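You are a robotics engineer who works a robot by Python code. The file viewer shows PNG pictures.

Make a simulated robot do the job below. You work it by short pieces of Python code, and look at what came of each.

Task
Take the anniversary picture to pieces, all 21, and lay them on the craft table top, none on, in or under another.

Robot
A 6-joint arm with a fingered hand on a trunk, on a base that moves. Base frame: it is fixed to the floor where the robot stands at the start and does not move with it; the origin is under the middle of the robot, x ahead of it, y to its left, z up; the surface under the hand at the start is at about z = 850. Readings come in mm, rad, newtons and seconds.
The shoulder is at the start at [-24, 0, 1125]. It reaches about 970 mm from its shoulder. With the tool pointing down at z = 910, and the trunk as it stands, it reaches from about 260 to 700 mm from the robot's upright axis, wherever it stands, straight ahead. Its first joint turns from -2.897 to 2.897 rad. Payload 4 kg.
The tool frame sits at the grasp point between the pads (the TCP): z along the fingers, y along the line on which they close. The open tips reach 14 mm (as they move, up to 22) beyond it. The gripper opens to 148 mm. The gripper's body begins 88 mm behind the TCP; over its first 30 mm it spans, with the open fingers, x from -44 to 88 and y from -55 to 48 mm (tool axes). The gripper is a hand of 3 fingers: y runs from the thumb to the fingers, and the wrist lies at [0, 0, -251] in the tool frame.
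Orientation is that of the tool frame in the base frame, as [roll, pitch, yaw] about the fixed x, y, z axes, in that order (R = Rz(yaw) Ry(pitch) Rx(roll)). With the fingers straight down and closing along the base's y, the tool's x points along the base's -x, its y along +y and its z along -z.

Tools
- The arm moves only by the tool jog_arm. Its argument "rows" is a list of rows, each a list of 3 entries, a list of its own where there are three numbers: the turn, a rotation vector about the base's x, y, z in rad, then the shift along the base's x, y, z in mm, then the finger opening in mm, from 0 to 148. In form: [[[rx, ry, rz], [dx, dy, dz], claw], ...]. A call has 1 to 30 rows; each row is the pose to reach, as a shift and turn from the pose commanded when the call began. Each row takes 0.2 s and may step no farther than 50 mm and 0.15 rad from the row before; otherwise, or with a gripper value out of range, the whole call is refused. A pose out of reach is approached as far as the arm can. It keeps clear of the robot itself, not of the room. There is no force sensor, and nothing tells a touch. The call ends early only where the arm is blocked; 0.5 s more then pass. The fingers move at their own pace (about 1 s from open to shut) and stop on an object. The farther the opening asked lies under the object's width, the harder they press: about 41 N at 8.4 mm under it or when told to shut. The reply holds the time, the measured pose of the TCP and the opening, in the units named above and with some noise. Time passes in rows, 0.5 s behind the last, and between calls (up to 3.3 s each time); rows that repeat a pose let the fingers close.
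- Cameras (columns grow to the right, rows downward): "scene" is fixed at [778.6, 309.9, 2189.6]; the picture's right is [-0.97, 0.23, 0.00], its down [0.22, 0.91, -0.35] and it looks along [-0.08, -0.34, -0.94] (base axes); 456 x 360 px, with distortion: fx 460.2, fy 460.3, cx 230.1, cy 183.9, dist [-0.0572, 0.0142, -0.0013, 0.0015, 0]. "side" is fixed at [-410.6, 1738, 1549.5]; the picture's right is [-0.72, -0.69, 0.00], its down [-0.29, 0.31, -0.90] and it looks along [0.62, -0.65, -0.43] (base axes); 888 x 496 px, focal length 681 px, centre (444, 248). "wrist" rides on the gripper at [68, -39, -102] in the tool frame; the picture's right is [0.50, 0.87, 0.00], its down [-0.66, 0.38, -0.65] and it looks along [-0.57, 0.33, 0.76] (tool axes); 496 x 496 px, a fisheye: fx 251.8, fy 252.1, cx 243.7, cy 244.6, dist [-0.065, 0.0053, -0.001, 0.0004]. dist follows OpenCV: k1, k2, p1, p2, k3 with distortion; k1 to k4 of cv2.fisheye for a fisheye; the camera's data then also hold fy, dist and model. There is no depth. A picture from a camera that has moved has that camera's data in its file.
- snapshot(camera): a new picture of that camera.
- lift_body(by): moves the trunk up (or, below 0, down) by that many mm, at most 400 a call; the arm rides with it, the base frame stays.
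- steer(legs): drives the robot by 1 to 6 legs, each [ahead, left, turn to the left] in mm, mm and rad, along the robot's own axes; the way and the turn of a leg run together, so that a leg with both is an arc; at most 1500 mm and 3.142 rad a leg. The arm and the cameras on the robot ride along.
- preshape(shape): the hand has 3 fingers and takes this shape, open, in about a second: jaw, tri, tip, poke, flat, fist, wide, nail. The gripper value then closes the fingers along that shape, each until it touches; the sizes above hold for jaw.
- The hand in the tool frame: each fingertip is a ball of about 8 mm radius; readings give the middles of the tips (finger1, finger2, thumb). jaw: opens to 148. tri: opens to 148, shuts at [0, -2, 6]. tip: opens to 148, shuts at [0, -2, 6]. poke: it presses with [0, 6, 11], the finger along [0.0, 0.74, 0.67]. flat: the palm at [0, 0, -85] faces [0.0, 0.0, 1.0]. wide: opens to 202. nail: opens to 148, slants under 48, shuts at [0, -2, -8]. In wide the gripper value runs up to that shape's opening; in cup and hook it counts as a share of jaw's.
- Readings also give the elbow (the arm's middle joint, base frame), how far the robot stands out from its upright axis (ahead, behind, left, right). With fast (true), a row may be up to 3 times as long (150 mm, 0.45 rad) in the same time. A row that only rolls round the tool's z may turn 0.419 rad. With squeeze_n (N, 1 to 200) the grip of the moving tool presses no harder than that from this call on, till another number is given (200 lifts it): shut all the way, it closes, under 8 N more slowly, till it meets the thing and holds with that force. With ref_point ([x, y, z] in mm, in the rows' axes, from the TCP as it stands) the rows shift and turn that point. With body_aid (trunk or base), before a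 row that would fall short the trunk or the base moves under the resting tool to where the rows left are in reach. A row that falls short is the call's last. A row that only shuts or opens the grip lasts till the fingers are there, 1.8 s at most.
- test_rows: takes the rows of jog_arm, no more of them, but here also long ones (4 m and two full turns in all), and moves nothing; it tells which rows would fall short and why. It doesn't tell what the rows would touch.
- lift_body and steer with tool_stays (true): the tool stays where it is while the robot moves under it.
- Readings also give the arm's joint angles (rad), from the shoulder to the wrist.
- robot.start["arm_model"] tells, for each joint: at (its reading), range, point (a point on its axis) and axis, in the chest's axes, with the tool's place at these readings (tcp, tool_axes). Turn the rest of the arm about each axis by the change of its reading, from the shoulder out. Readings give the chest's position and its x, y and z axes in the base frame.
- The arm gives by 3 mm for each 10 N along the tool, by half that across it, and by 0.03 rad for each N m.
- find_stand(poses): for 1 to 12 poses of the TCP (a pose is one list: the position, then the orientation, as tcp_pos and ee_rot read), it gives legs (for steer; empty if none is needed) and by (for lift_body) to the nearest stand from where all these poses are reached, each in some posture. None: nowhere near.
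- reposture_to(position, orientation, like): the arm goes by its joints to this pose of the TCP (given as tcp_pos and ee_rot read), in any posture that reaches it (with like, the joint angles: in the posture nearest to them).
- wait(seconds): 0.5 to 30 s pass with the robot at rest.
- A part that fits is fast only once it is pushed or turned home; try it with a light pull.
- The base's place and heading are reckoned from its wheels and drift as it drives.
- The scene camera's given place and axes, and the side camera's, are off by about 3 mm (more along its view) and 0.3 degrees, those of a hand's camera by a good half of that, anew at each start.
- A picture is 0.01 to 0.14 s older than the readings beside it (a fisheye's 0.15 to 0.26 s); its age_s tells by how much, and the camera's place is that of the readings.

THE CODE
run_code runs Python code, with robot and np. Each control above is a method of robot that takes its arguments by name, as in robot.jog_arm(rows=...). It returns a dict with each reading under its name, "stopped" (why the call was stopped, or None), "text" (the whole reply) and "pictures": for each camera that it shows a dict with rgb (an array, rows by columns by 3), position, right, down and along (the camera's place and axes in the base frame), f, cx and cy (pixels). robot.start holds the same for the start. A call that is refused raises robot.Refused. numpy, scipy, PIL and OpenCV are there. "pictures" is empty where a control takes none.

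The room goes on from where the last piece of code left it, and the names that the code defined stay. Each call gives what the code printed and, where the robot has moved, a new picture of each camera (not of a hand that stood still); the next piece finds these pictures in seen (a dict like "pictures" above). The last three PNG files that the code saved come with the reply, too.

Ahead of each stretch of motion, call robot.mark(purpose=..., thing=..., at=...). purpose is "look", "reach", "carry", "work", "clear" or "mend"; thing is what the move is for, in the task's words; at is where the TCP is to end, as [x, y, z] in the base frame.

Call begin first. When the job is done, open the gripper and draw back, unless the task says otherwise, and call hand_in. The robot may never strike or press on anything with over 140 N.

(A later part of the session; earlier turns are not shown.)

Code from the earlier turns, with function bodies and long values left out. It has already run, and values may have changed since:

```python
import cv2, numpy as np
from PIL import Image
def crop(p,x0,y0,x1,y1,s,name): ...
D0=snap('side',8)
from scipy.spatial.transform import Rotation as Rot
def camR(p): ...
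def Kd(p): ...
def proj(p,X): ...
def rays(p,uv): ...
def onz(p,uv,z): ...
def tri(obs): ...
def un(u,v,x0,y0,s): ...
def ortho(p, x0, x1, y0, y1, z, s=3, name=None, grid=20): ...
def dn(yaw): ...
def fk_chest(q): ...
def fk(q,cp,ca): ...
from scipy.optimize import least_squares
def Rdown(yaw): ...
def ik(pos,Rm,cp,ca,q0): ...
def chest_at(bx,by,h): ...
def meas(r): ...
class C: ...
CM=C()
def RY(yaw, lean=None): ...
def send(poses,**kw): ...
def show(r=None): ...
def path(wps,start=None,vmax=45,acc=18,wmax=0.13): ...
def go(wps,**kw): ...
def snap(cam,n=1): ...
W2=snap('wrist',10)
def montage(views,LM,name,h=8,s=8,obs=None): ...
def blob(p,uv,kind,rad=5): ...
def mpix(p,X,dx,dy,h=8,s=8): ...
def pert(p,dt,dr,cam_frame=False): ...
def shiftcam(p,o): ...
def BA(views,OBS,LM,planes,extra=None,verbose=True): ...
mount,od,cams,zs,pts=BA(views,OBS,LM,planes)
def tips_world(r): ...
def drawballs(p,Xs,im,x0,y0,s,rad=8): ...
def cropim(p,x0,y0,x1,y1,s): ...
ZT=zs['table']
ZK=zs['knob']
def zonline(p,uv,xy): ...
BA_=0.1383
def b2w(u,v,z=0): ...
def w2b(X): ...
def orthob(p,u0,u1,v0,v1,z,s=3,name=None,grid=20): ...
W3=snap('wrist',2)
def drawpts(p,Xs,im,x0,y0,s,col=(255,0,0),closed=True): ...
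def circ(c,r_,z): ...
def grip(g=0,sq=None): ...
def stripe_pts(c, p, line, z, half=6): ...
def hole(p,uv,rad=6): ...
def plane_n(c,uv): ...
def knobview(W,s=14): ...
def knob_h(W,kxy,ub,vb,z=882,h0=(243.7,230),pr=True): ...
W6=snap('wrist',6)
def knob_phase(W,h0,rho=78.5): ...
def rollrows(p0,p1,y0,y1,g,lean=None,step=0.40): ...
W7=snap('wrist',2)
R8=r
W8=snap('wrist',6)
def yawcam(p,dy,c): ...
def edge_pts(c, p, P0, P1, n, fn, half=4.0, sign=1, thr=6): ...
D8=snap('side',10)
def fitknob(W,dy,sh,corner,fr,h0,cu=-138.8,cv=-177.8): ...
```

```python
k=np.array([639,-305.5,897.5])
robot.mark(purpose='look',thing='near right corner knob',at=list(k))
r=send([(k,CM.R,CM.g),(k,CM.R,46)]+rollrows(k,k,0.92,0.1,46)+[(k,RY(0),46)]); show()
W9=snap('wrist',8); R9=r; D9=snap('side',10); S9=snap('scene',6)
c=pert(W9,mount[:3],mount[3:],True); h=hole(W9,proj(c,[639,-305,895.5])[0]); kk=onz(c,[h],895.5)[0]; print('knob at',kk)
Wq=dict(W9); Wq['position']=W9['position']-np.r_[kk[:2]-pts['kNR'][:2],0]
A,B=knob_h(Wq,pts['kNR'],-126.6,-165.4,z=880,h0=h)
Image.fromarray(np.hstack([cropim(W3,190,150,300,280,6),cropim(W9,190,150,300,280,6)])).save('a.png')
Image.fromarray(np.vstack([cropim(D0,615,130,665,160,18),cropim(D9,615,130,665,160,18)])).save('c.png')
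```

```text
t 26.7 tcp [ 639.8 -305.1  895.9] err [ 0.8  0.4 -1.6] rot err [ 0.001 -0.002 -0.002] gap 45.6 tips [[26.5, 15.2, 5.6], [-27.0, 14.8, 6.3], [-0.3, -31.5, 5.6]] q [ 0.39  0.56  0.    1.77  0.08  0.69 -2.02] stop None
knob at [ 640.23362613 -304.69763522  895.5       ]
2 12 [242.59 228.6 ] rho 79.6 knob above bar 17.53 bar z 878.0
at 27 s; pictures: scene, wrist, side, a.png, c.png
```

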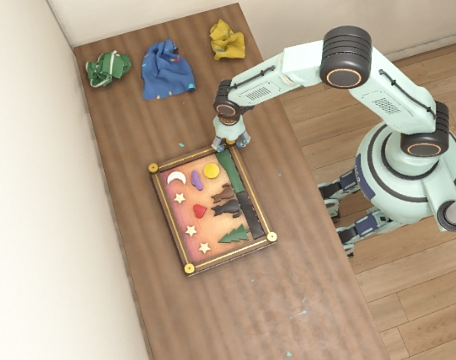

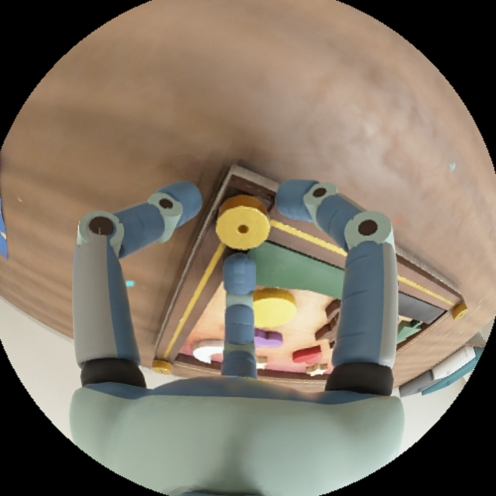

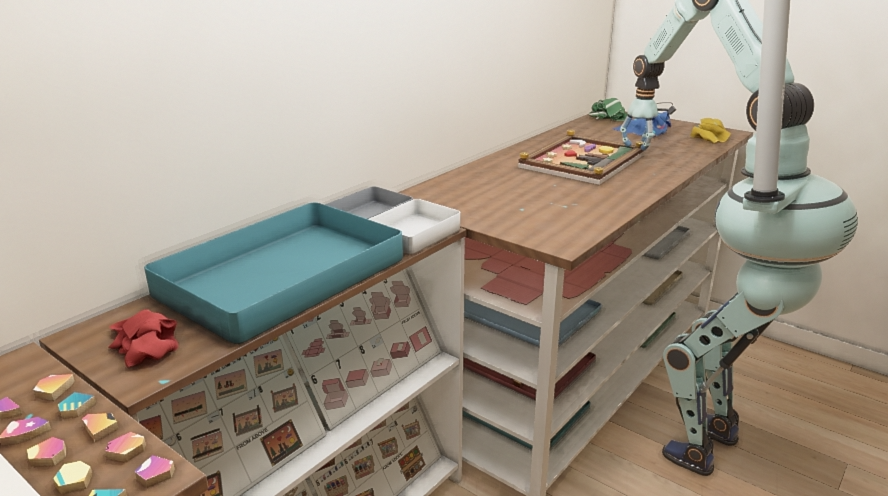

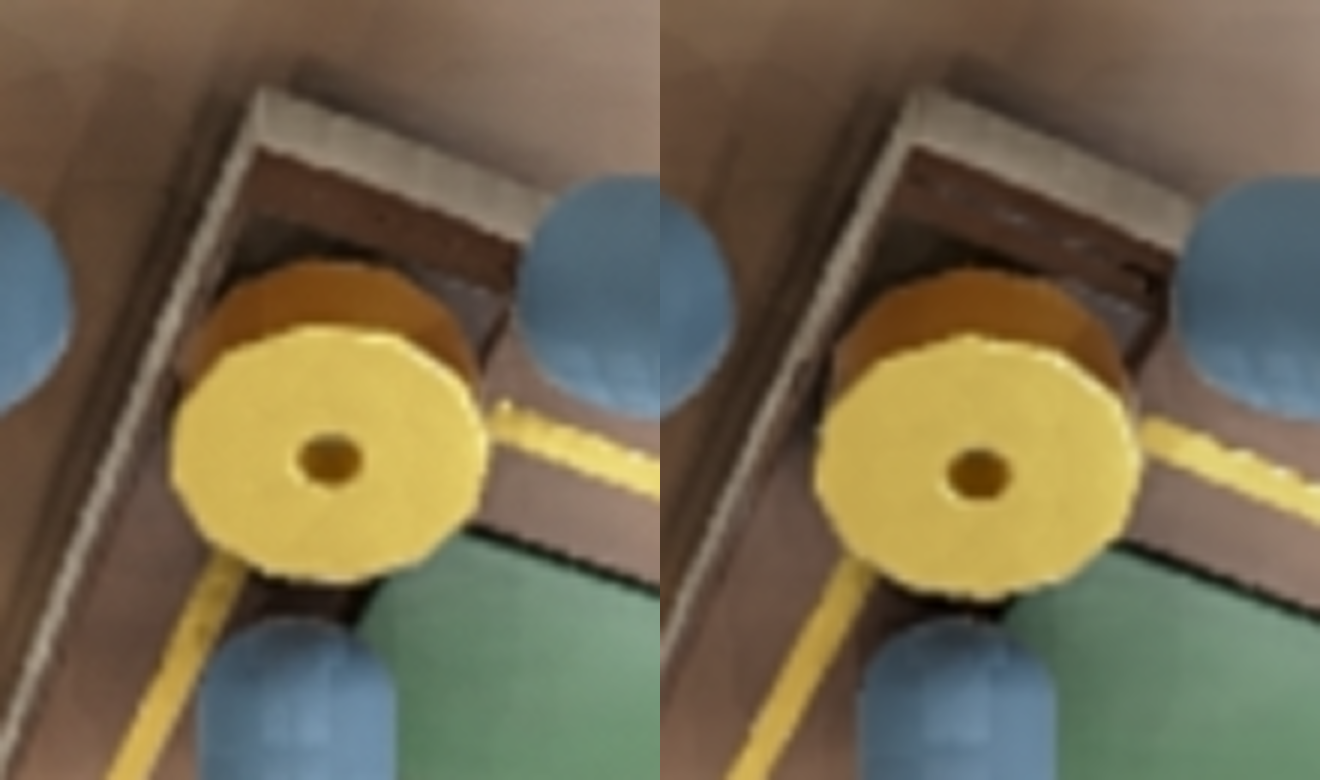

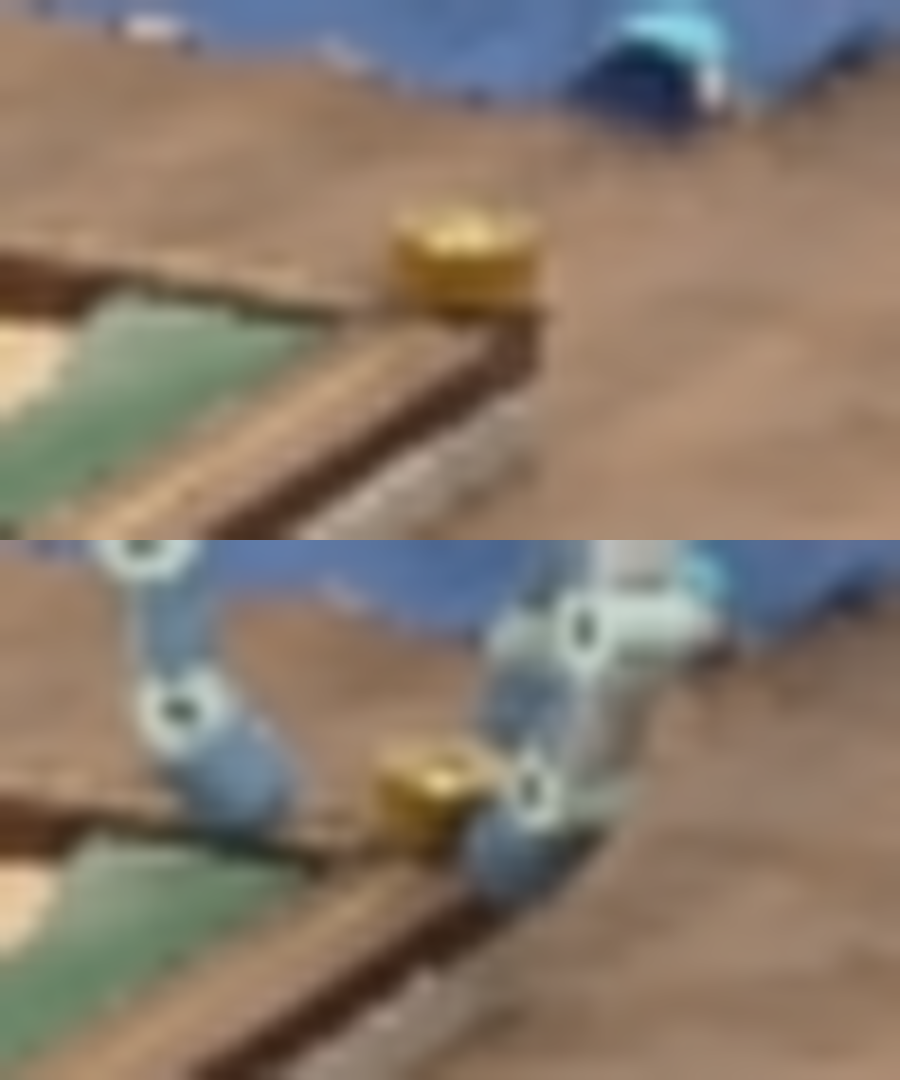

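```python
from scipy.ndimage import map_coordinates
def samp(c,p,X,blur=0):
    uv=proj(c,X); im=p['rgb'].astype(np.float32)
    if blur: im=cv2.GaussianBlur(im,(0,0),blur)
    return np.stack([map_coordinates(im[...,k],[uv[:,1],uv[:,0]],order=1,mode='nearest') for k in range(3)],1)
c3=pert(W3,mount[:3],mount[3:],True); c9=pert(W9,mount[:3],mount[3:],True)
c9=yawcam(c9,0.04,[639,-305]); c9['position']=c9['position']-[3,4.6,0]
def patch(u0,u1,v0,v1,z,st=0.7):
    U,V=np.meshgrid(np.arange(u0,u1,st),np.arange(v0,v1,st)); return b2w(U.ravel(),V.ravel(),z)
fixed=np.vstack([patch(-116,-105,-135,-70,876),patch(-88,-66,-105,-50,876),patch(-50,-10,-95,-65,876)])
U,Z=np.meshgrid(np.arange(-176,-158,0.4),np.arange(846,868,0.6)); side1=b2w(np.full(U.size,-138.6),U.ravel(),Z.ravel())
Xs=np.vstack([fixed,side1])
for bl in (2,0.8):
    ref=samp(c3,W3,Xs,bl)
    s=least_squares(lambda x:np.r_[(samp(pert(c9,x[:3],x[3:]),W9,Xs,bl)-ref).ravel(),x[3:5]*20000],np.zeros(6)+1e-4,x_scale=[1,1,1,.01,.01,.01],diff_step=None,loss='soft_l1',f_scale=8,jac='3-point')
    print(s.x.round(3),s.cost); c9=pert(c9,s.x[:3],s.x[3:])
for c,W,h0 in [(c3,W3,(244.6,226.4)),(c9,W9,(242.6,228.6))]:
    h=hole(W,h0); print(zonline(c,[h],pts['kNR'][:2]), w2b(onz(c,[h],896)[0]))
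a=orthob(c3,-150,-40,-190,-60,879.5,5.3,grid=10); b=orthob(c9,-150,-40,-190,-60,879.5,5.3,grid=10)
Image.fromarray(np.hstack([a,b])).save('a.png')
g=lambda im:np.clip((im/255)**0.55*255,0,255).astype(np.uint8)
Image.fromarray(np.vstack([g(cropim(W3,205,160,295,215,11)),g(cropim(W9,205,160,295,215,11))])).save('b.png')
```

```text
[  5.931 -10.067  -1.357   0.028   0.02    0.041] 572450.9086755118
[-0.337  1.421 -1.28   0.002 -0.002 -0.007] 692712.4309133053
(np.float64(894.4), np.float64(0.5)) [-127.88431881 -165.39261081]
(np.float64(892.9), np.float64(3.9)) [-126.85254219 -169.89103193]
at 27 s; pictures: a.png, b.png
```

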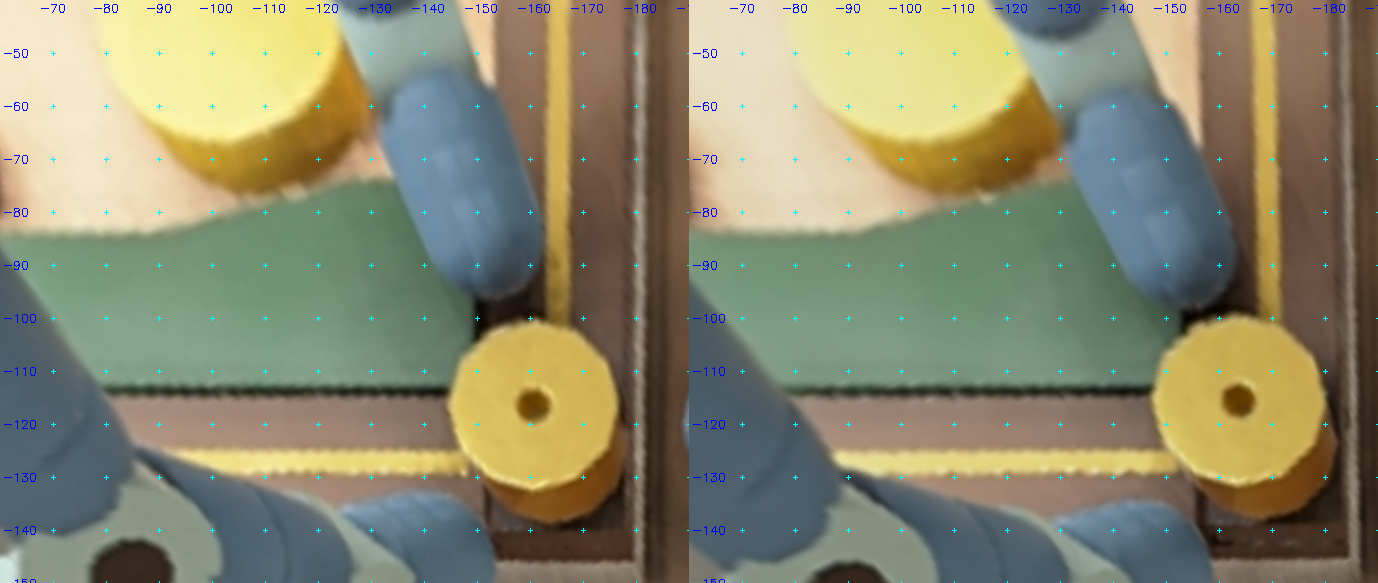

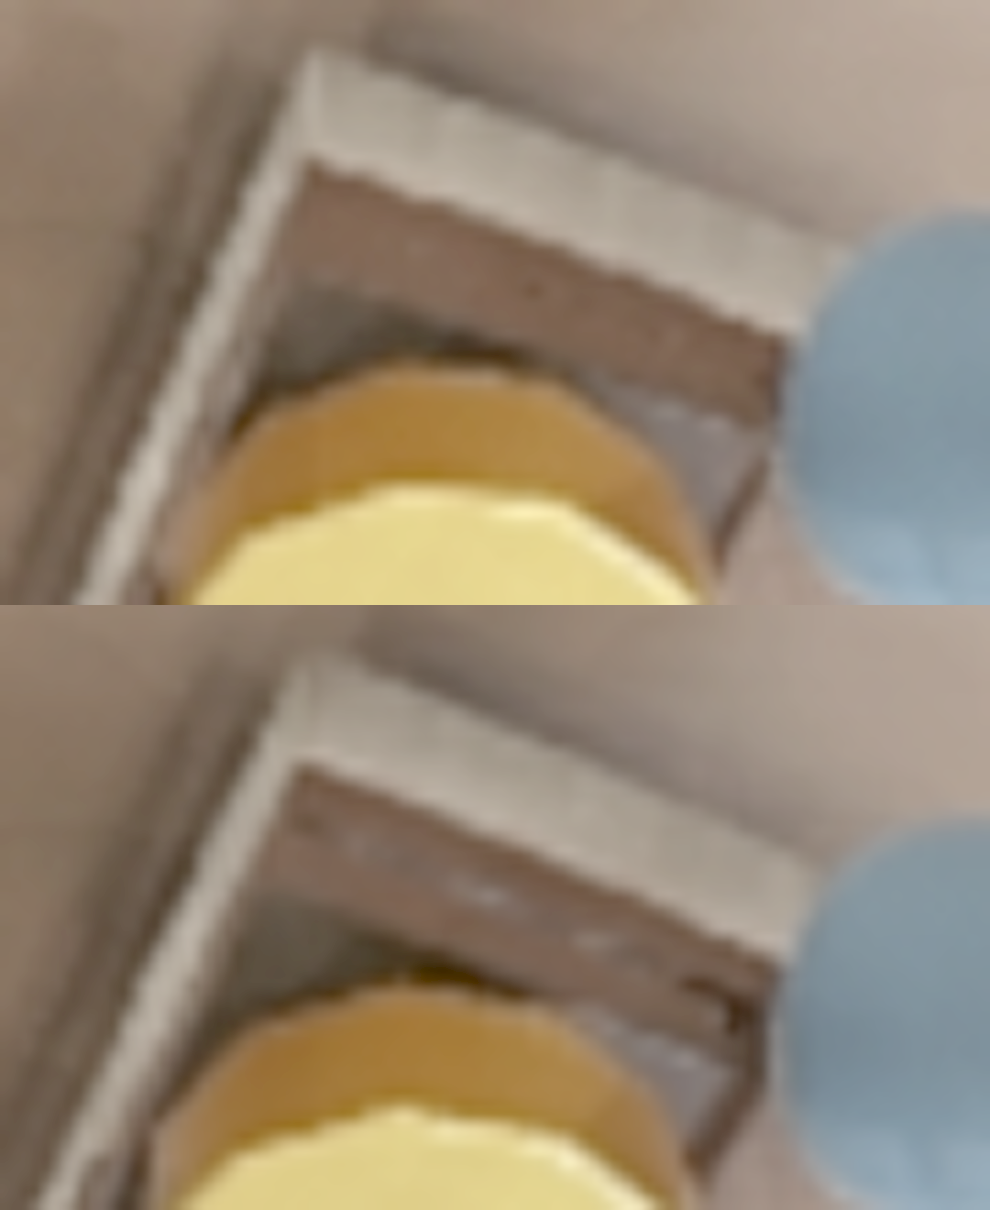

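```python
def pryrows(p0,R0,pivot,az,th0,th1,g,step=0.06,dz=0):
    ax=np.array([-np.sin(az),np.cos(az),0]); n=max(1,int(np.ceil(abs(th1-th0)/step))); out=[]
    for i in range(1,n+1):
        Rr=Rot.from_rotvec(ax*(th0+(th1-th0)*i/n))
        out.append((pivot+Rr.apply(np.array(p0)-pivot)+[0,0,dz*i/n],Rr*R0,g))
    return out
az=BA_; yaw=az-np.radians(30)
k=np.array([639.3,-305.2,896.3])
robot.mark(purpose='work',thing='lever the near right corner knob off',at=list(k))
r=send([(k,RY(yaw),46),(k,RY(yaw),46),(k,RY(yaw),0)],squeeze_n=200); show()
piv=np.array([640+22*np.cos(az),-305+22*np.sin(az),888.5])
r=send(pryrows(k,RY(yaw),piv,az,0,0.24,0)); show()
W10=snap('wrist',4); D10=snap('side',8)
Image.fromarray(cropim(W10,150,130,340,310,5)).save('a.png')
Image.fromarray(np.vstack([cropim(D9,600,120,670,165,13),cropim(D10,600,120,670,165,13)])).save('c.png')
```

```text
t 28.6 tcp [ 638.  -305.6  896.7] err [-1.3 -0.4  0.4] rot err [-0.     0.001 -0.005] gap 23.9 tips [[27.6, 10.1, 7.3], [-15.5, 8.3, 7.0], [0.0, -22.7, 5.6]] q [ 0.39  0.56  0.    1.77  0.08  0.69 -1.63] stop None
t 29.9 tcp [ 642.2 -305.7  897.2] err [ 0.4 -0.8 -4.3] rot err [ 0.001 -0.001 -0.002] gap 21.9 tips [[15.6, 7.9, 6.1], [-10.1, 7.4, 3.9], [0.3, -19.5, 6.0]] q [ 0.34  0.68  0.    1.54 -0.08  1.01 -1.48] stop None
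at 30 s; pictures: scene, wrist, side, a.png, c.png
```

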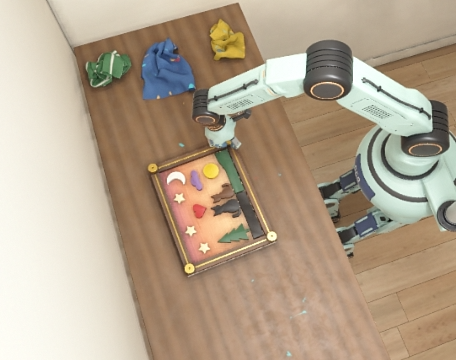

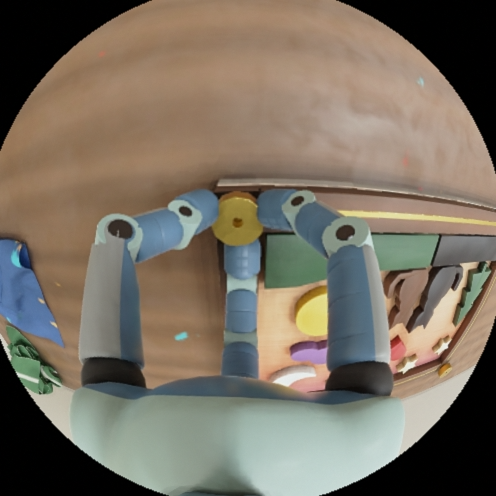

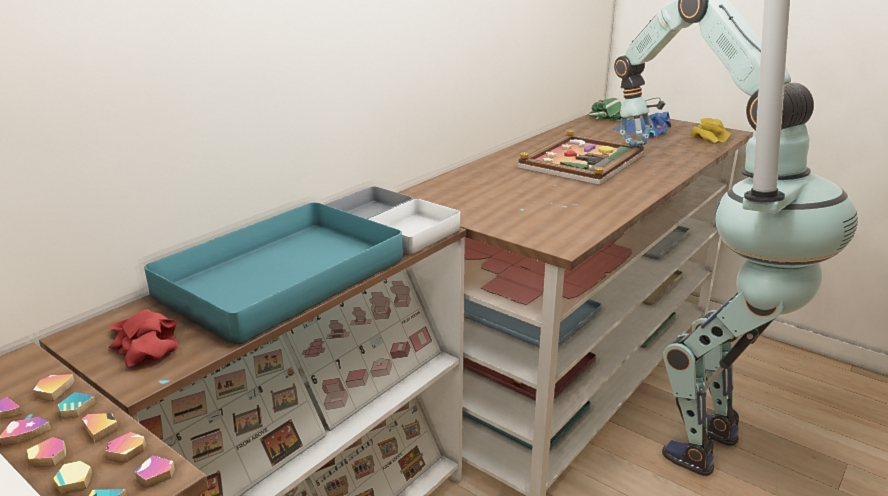

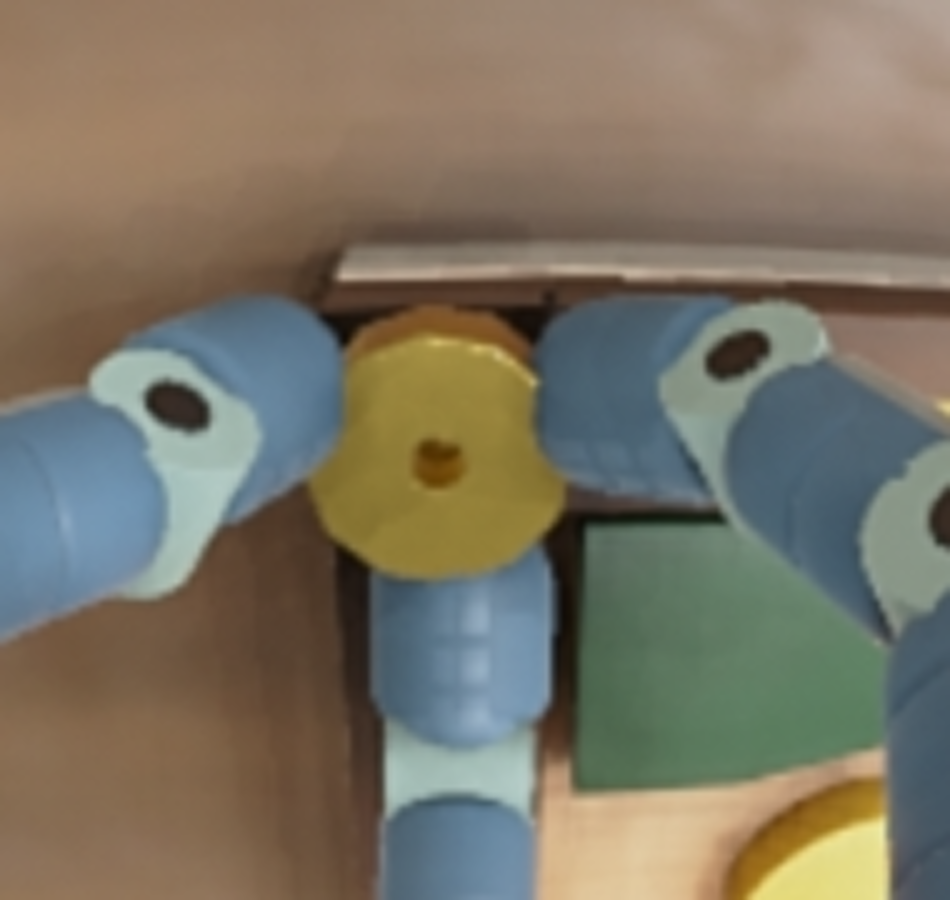

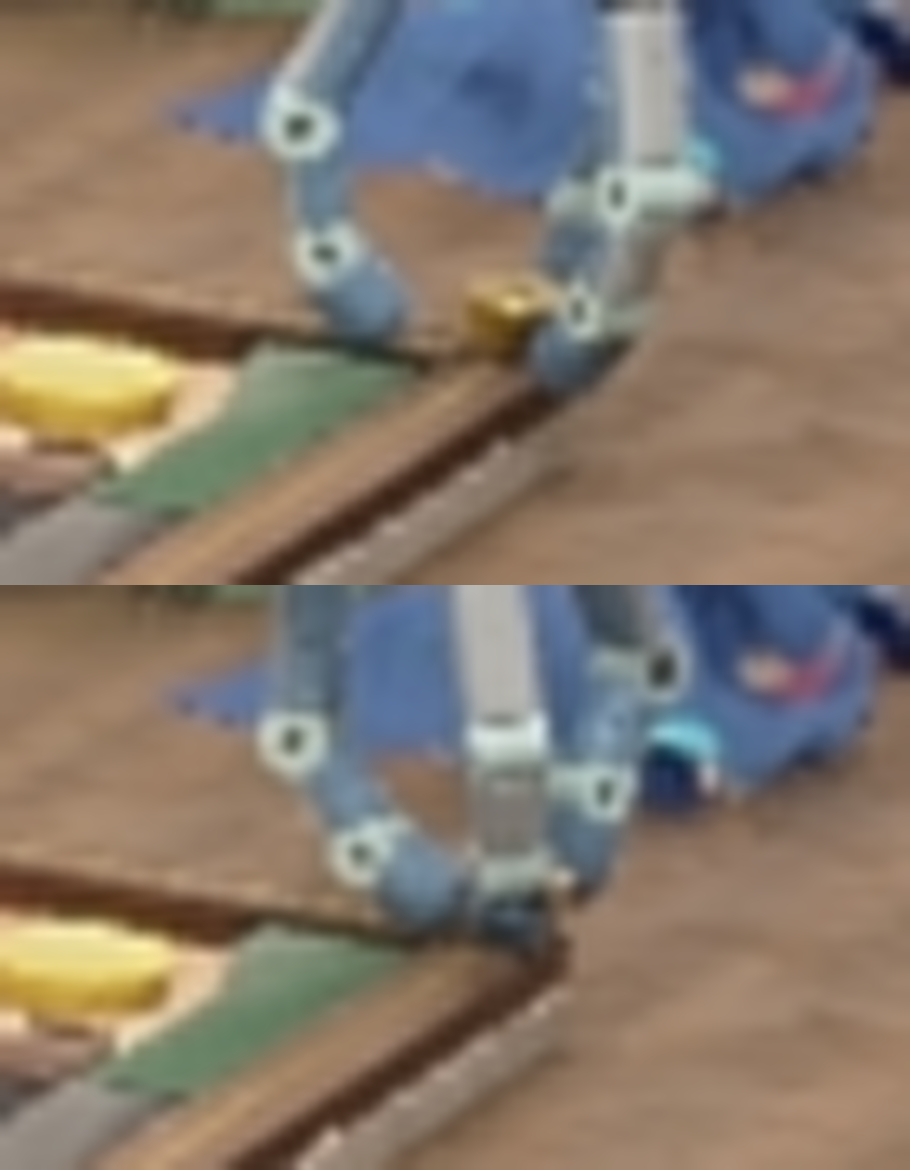

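```python
c10=pert(W10,mount[:3],mount[3:],True)
print('tips',tips_world(CM.last).round(1))
for nm,uv,z in [('board bottom',(347,245),ZT),('board top',(334,280),865),('green NR',(583,524),876),('green FR',(578,790),876),('hole',(438,463),896)]:
    print(nm,w2b(onz(c10,[un(*uv,150,130,5)],z)[0]).round(1))
# knob apparent diameter gives its distance
for W,h0 in [(W3,(244.6,226.4)),(W9,(242.6,228.6)),(W10,un(438,463,150,130,5))]:
    c=pert(W,mount[:3],mount[3:],True); h=hole(W,h0); print(h,c['position'])
im=orthob(c10,-160,-40,-200,-40,879.5,7,grid=10); Image.fromarray(im).save('a.png')
Image.fromarray(g(cropim(W10,205,170,285,255,13))).save('b.png')
```

```text
tips [[ 629.6 -292.7  893.5]
 [ 653.1 -302.8  890.5]
 [ 633.4 -323.8  893.7]]
board bottom [-135.5 -177.6]
board top [-134.4 -177.9]
green NR [-105.8 -147. ]
green FR [ -64.6 -145.8]
hole [-122.2 -164.4]
[244.60606061 226.42424242] [ 569.45387677 -349.02333156  999.22866488]
[242.58823529 228.60294118] [ 571.05324326 -344.1229231   999.3278397 ]
[236.96052632 222.30263158] [ 591.66295219 -311.61583139 1017.28947208]
at 30 s; pictures: a.png, b.png
```

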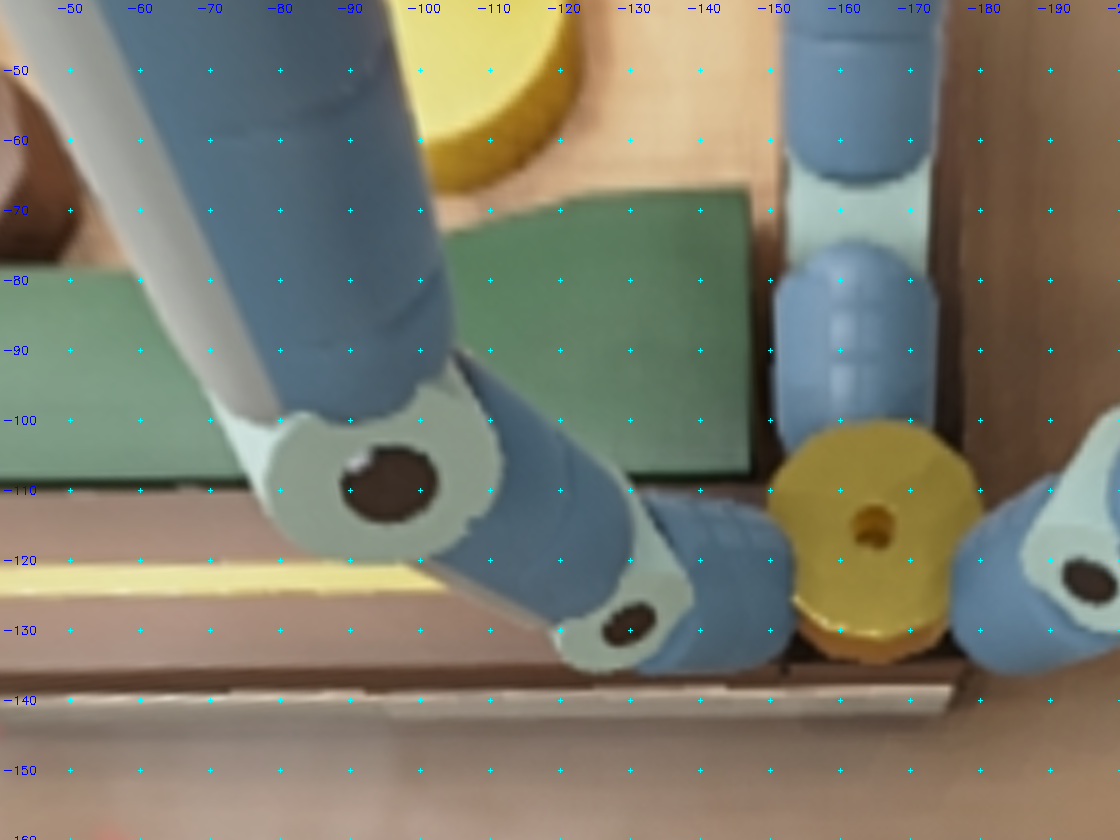

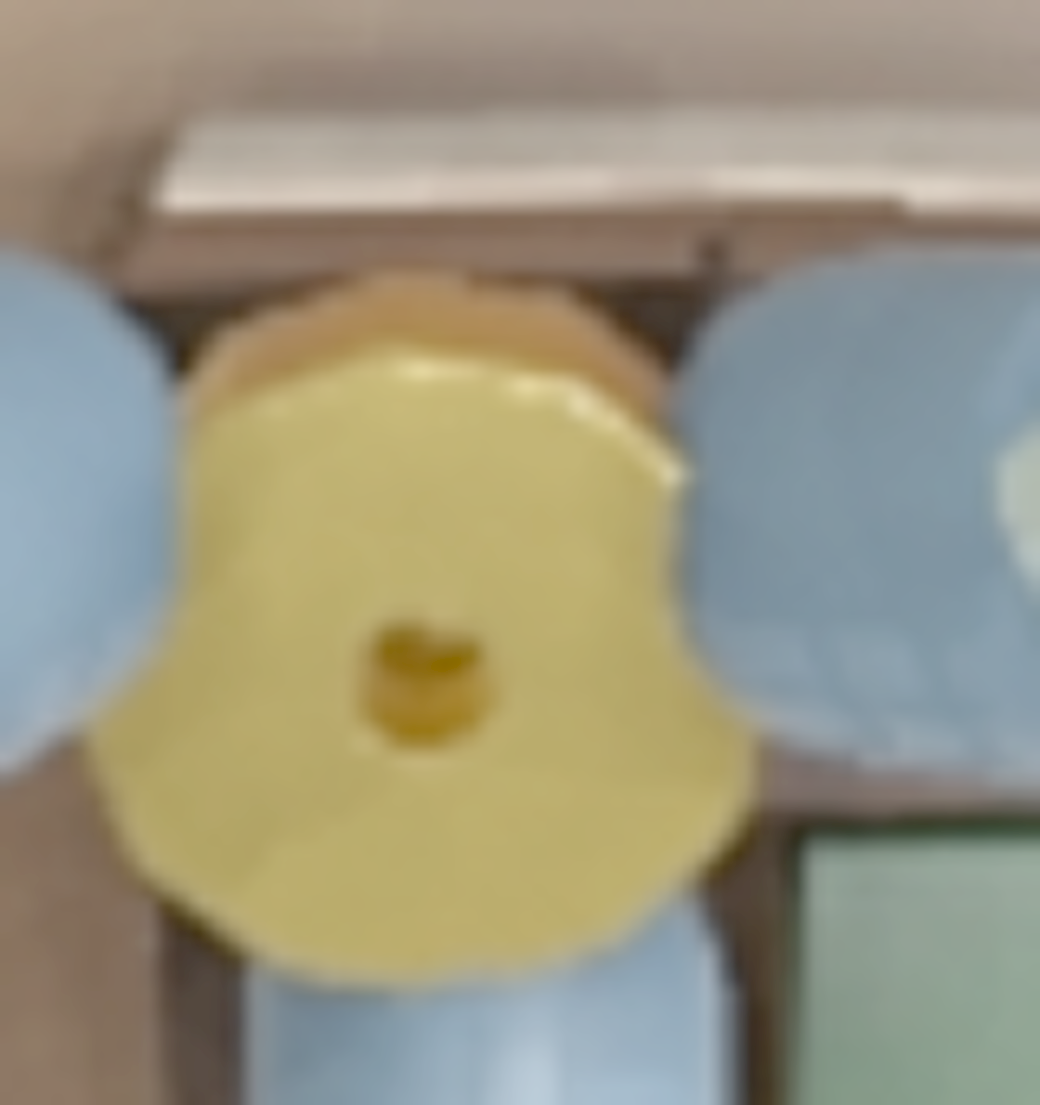

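```python
r=send(pryrows(k,RY(yaw),piv,az,0.24,0.48,0,dz=-3)); show(); print('tips',tips_world(CM.last).round(1))
W11=snap('wrist',4); D11=snap('side',8)
Image.fromarray(cropim(W11,150,130,340,310,5)).save('a.png')
Image.fromarray(np.vstack([cropim(D10,600,120,670,165,13),cropim(D11,600,120,670,165,13)])).save('c.png')
```

```text
t 31.2 tcp [ 645.  -305.5  900.6] err [-0.4 -1.2 -2.3] rot err [-0.    -0.007 -0.003] gap 22.2 tips [[19.2, 6.1, 7.0], [-6.0, 9.0, 0.8], [0.3, -19.5, 6.0]] q [ 0.3   0.83  0.    1.28 -0.16  1.34 -1.41] stop None
tips [[ 627.9 -292.8  900.5]
 [ 652.5 -299.6  895.5]
 [ 635.7 -323.7  899.8]]
at 31 s; pictures: scene, wrist, side, a.png, c.png
```

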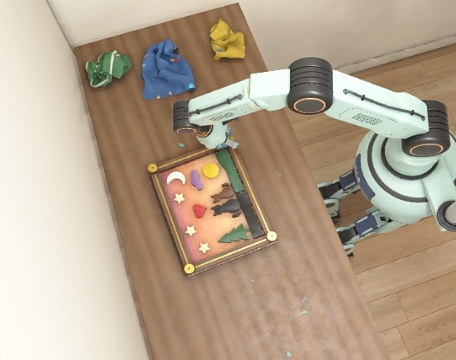

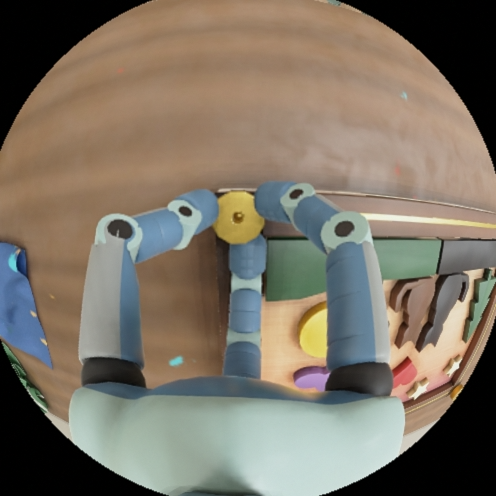

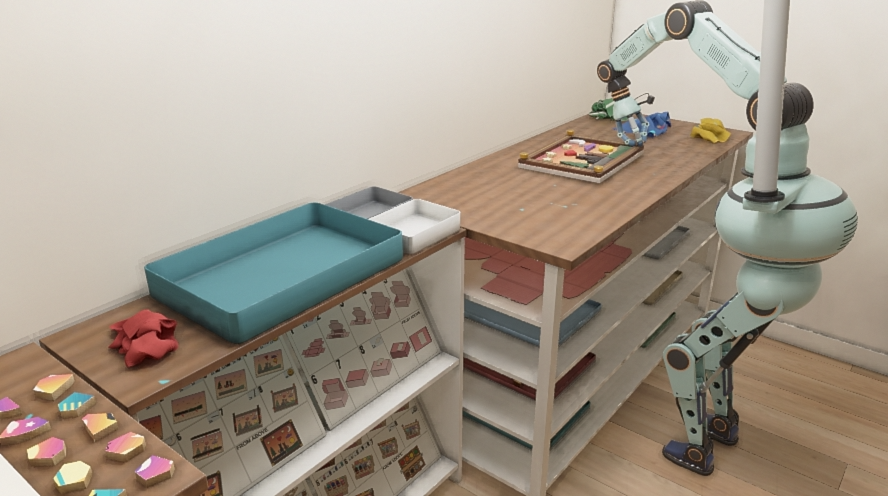

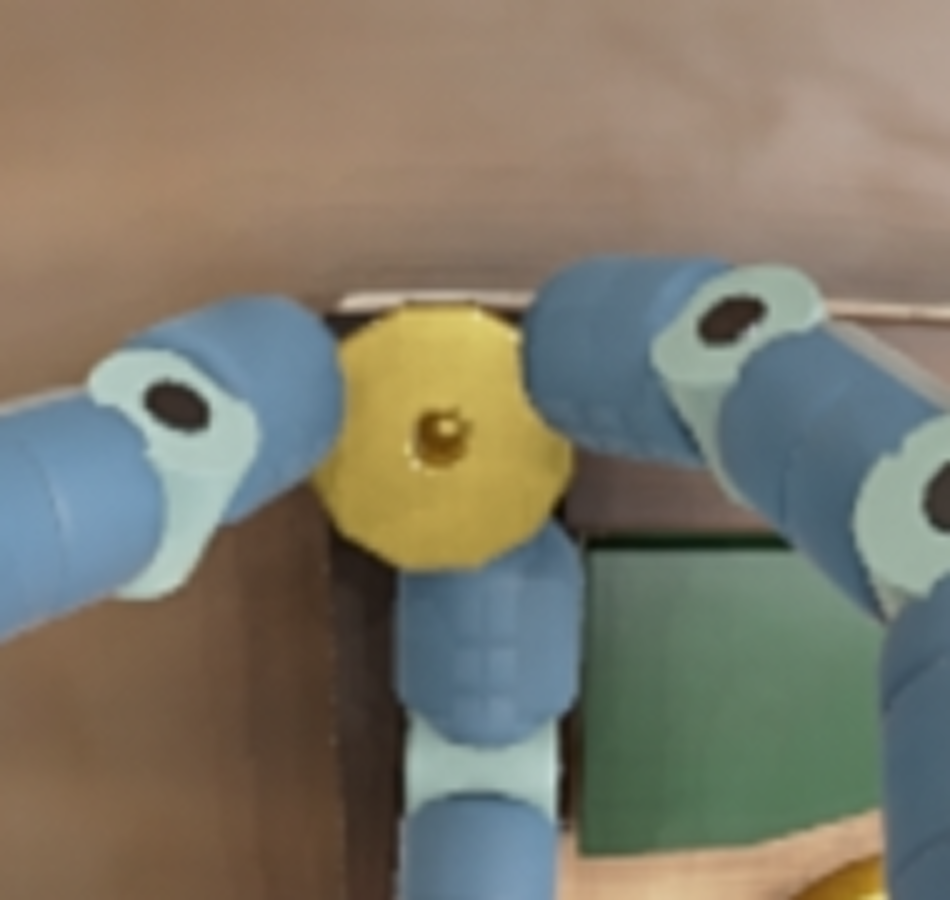

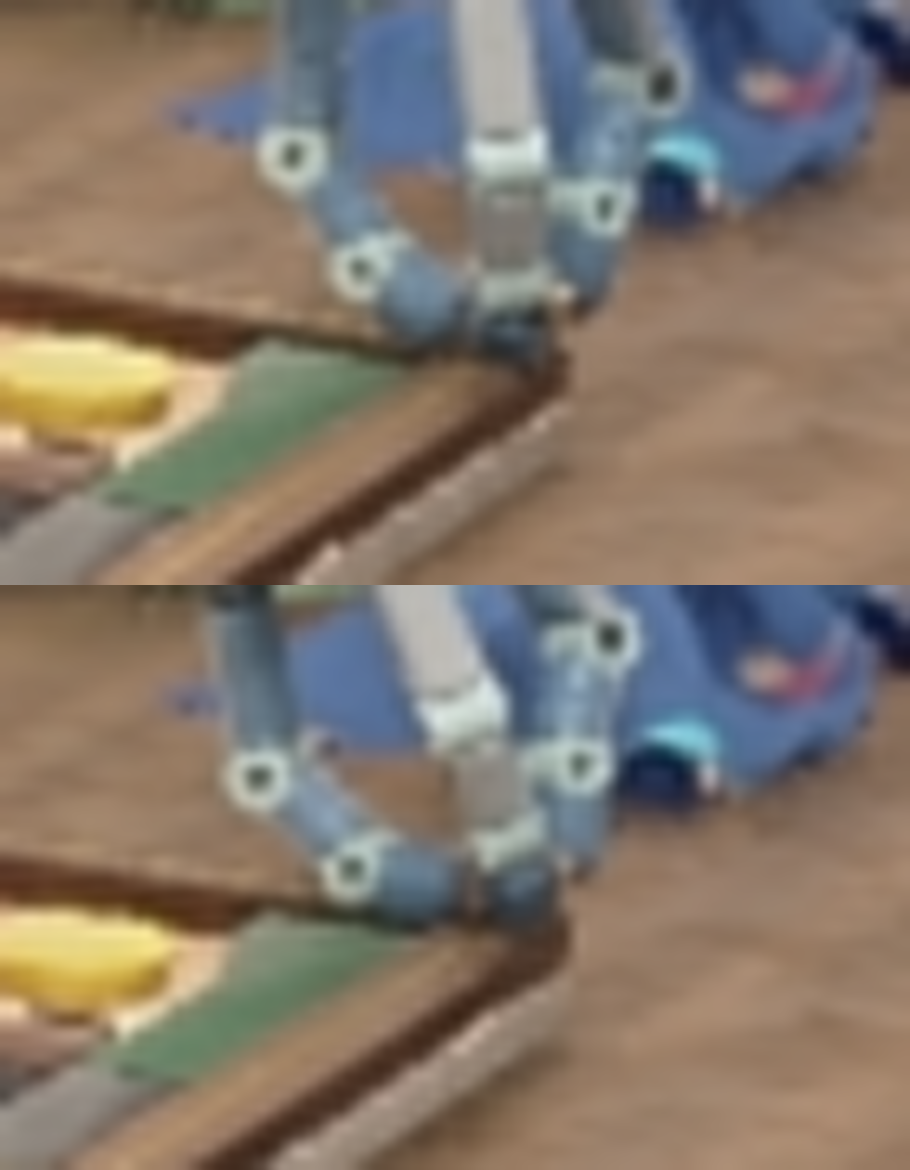

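```python
def knob_h2(W,c,kxy,ub,vb,h0,z=880,la=(15,120),lb=(15,120)):
    su=-np.sign(ub); sv=-np.sign(vb)
    A=stripe_pts(c,W,[(ub+su*t,vb) for t in np.arange(*la,1.5)],z); B=stripe_pts(c,W,[(ub,vb+sv*t) for t in np.arange(*lb,1.5)],z)
    def robust(P):
        for i in range(3):
            n=plane_n(c,P); e=np.abs(rays(c,P)@n); P=P[e<=max(np.percentile(e,85),0.0008)]
        return n,P
    na,A=robust(A); nb,B=robust(B)
    d=np.cross(na,nb); d*=-np.sign(d[2]); d/=np.linalg.norm(d)
    # knob centre: fit of its top outline is replaced by the hole centre
    h=hole(W,h0); dh=rays(c,h)[0]; rho=np.linalg.norm(c['position'][:2]-kxy[:2])
    print(len(A),len(B),h.round(2),'rho',rho.round(1),'above bar',(rho*(dh[2]/np.hypot(*dh[:2])-d[2]/np.hypot(*d[:2]))).round(2),'azimuth diff',round((np.arctan2(dh[1],dh[0])-np.arctan2(d[1],d[0]))*rho,2))
    return A,B
c9b=yawcam(pert(W9,mount[:3],mount[3:],True),0.05,[639,-305]); kk=onz(c9b,[hole(W9,(242.6,228.6))],895)[0]; c9b['position']=c9b['position']-np.r_[kk[:2]-pts['kNR'][:2],0]
for la in [(15,120),(15,220)]:
    knob_h2(W2,pert(W2,mount[:3],mount[3:],True),pts['kNR'],-126.6,-165.4,(236.6,199),la=la,lb=la)
    knob_h2(W3,c3,pts['kNR'],-126.6,-165.4,(244.6,226.4),la=la,lb=la)
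    A,B=knob_h2(W9,c9b,pts['kNR'],-126.6,-165.4,(242.6,228.6),la=la,lb=la)
im=cropim(W9,150,150,420,380,4)
for q in list(A)+list(B): cv2.circle(im,tuple(int(a) for a in (q-[150,150]+.5)*4),1,(255,0,0),-1)
Image.fromarray(im).save('a.png')
W11=snap('wrist',10)
Image.fromarray(np.hstack([cropim(W11,222,200,254,234,20),cropim(W10,222,205,254,239,20)])).save('b.png')
```

```text
63 13 [236.57 198.96] rho 83.2 above bar 15.6 azimuth diff 0.0
46 18 [244.61 226.42] rho 78.6 above bar 15.96 azimuth diff 0.26
52 27 [242.59 228.6 ] rho 80.0 above bar 17.61 azimuth diff 1.04
130 28 [236.57 198.96] rho 83.2 above bar 15.71 azimuth diff -0.01
112 69 [244.61 226.42] rho 78.6 above bar 15.84 azimuth diff 0.18
113 67 [242.59 228.6 ] rho 80.0 above bar 17.49 azimuth diff 0.92
at 31 s; pictures: a.png, b.png
```

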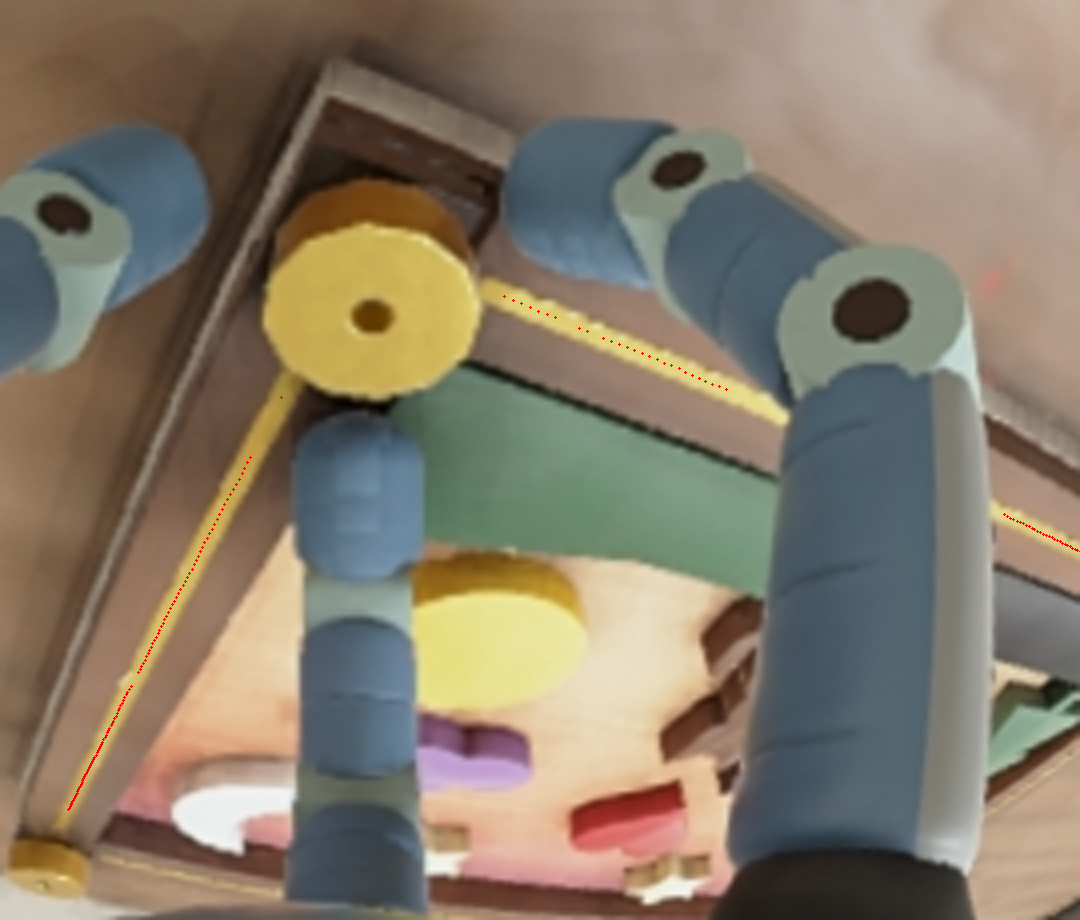

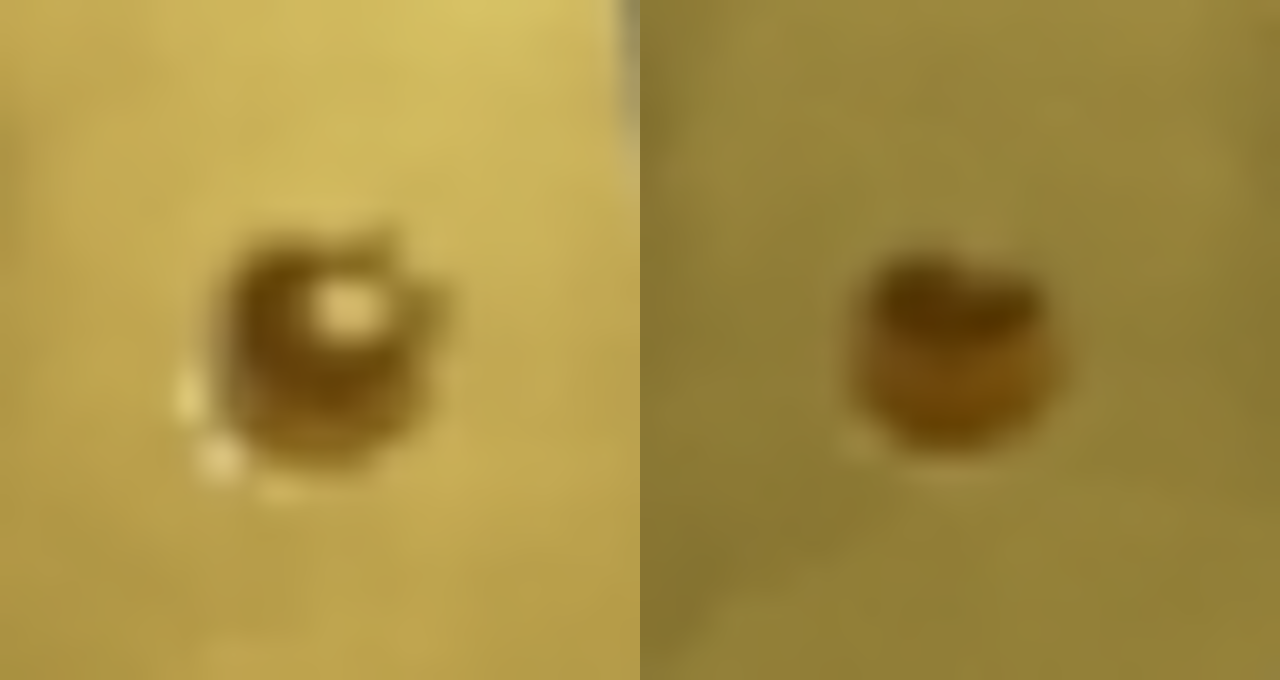

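```python
robot.mark(purpose='mend',thing='level the hand on the near right thumb nut',at=list(k))
rows=pryrows(k+[0,0,-3],RY(yaw),piv+[0,0,-3],az,0.48,0,0,step=0.1,dz=2)
r=send(rows); show()
k=np.array([640,-305,896.5])
robot.mark(purpose='work',thing='unscrew the near right thumb nut',at=list(k))
r=send(rollrows(CM.p,k,yaw,0.92,0),squeeze_n=15); show()
r=send([(k,CM.R,46)]+rollrows(k,k+[0,0,1.5],0.92,-4.95,46)+[(k+[0,0,1.5],RY(-4.95),46)]); show()
W12=snap('wrist',4)
c=pert(W12,mount[:3],mount[3:],True); h=hole(W12,proj(c,[640,-305,897.5])[0]); print('knob at',h,onz(c,[h],897.5))
Image.fromarray(np.hstack([cropim(W7,190,150,300,280,6),cropim(W12,190,150,300,280,6)])).save('a.png')
```

```text
t 32.9 tcp [ 640.  -304.   898.3] err [0.7 1.2 3. ] rot err [-0.004 -0.003  0.001] gap 23.9 tips [[13.5, 9.9, 4.7], [-11.6, 7.6, 4.8], [-0.5, -20.0, 4.2]] q [ 0.39  0.56  0.    1.77  0.08  0.69 -1.64] stop None
t 34.1 tcp [ 636.  -305.   899.4] err [-4.   0.   2.9] rot err [-0.001  0.009 -0.003] gap 23.3 tips [[15.1, 9.4, 5.2], [-14.2, 7.8, 6.1], [0.4, -19.8, 4.8]] q [ 0.39  0.56  0.    1.77  0.07  0.7  -2.93] stop None
t 38.5 tcp [ 641.7 -305.8  897.3] err [ 1.7 -0.8 -0.7] rot err [ 0.001  0.    -0.004] gap 47.0 tips [[27.1, 16.2, 4.6], [-26.8, 15.6, 5.3], [-0.6, -31.2, 5.9]] q [0.39 0.57 0.   1.76 0.08 0.69 2.93] stop None
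knob at [245.41538462 233.86153846] [[ 638.93375241 -302.40179602  897.5       ]]
at 39 s; pictures: scene, wrist, side, a.png
```

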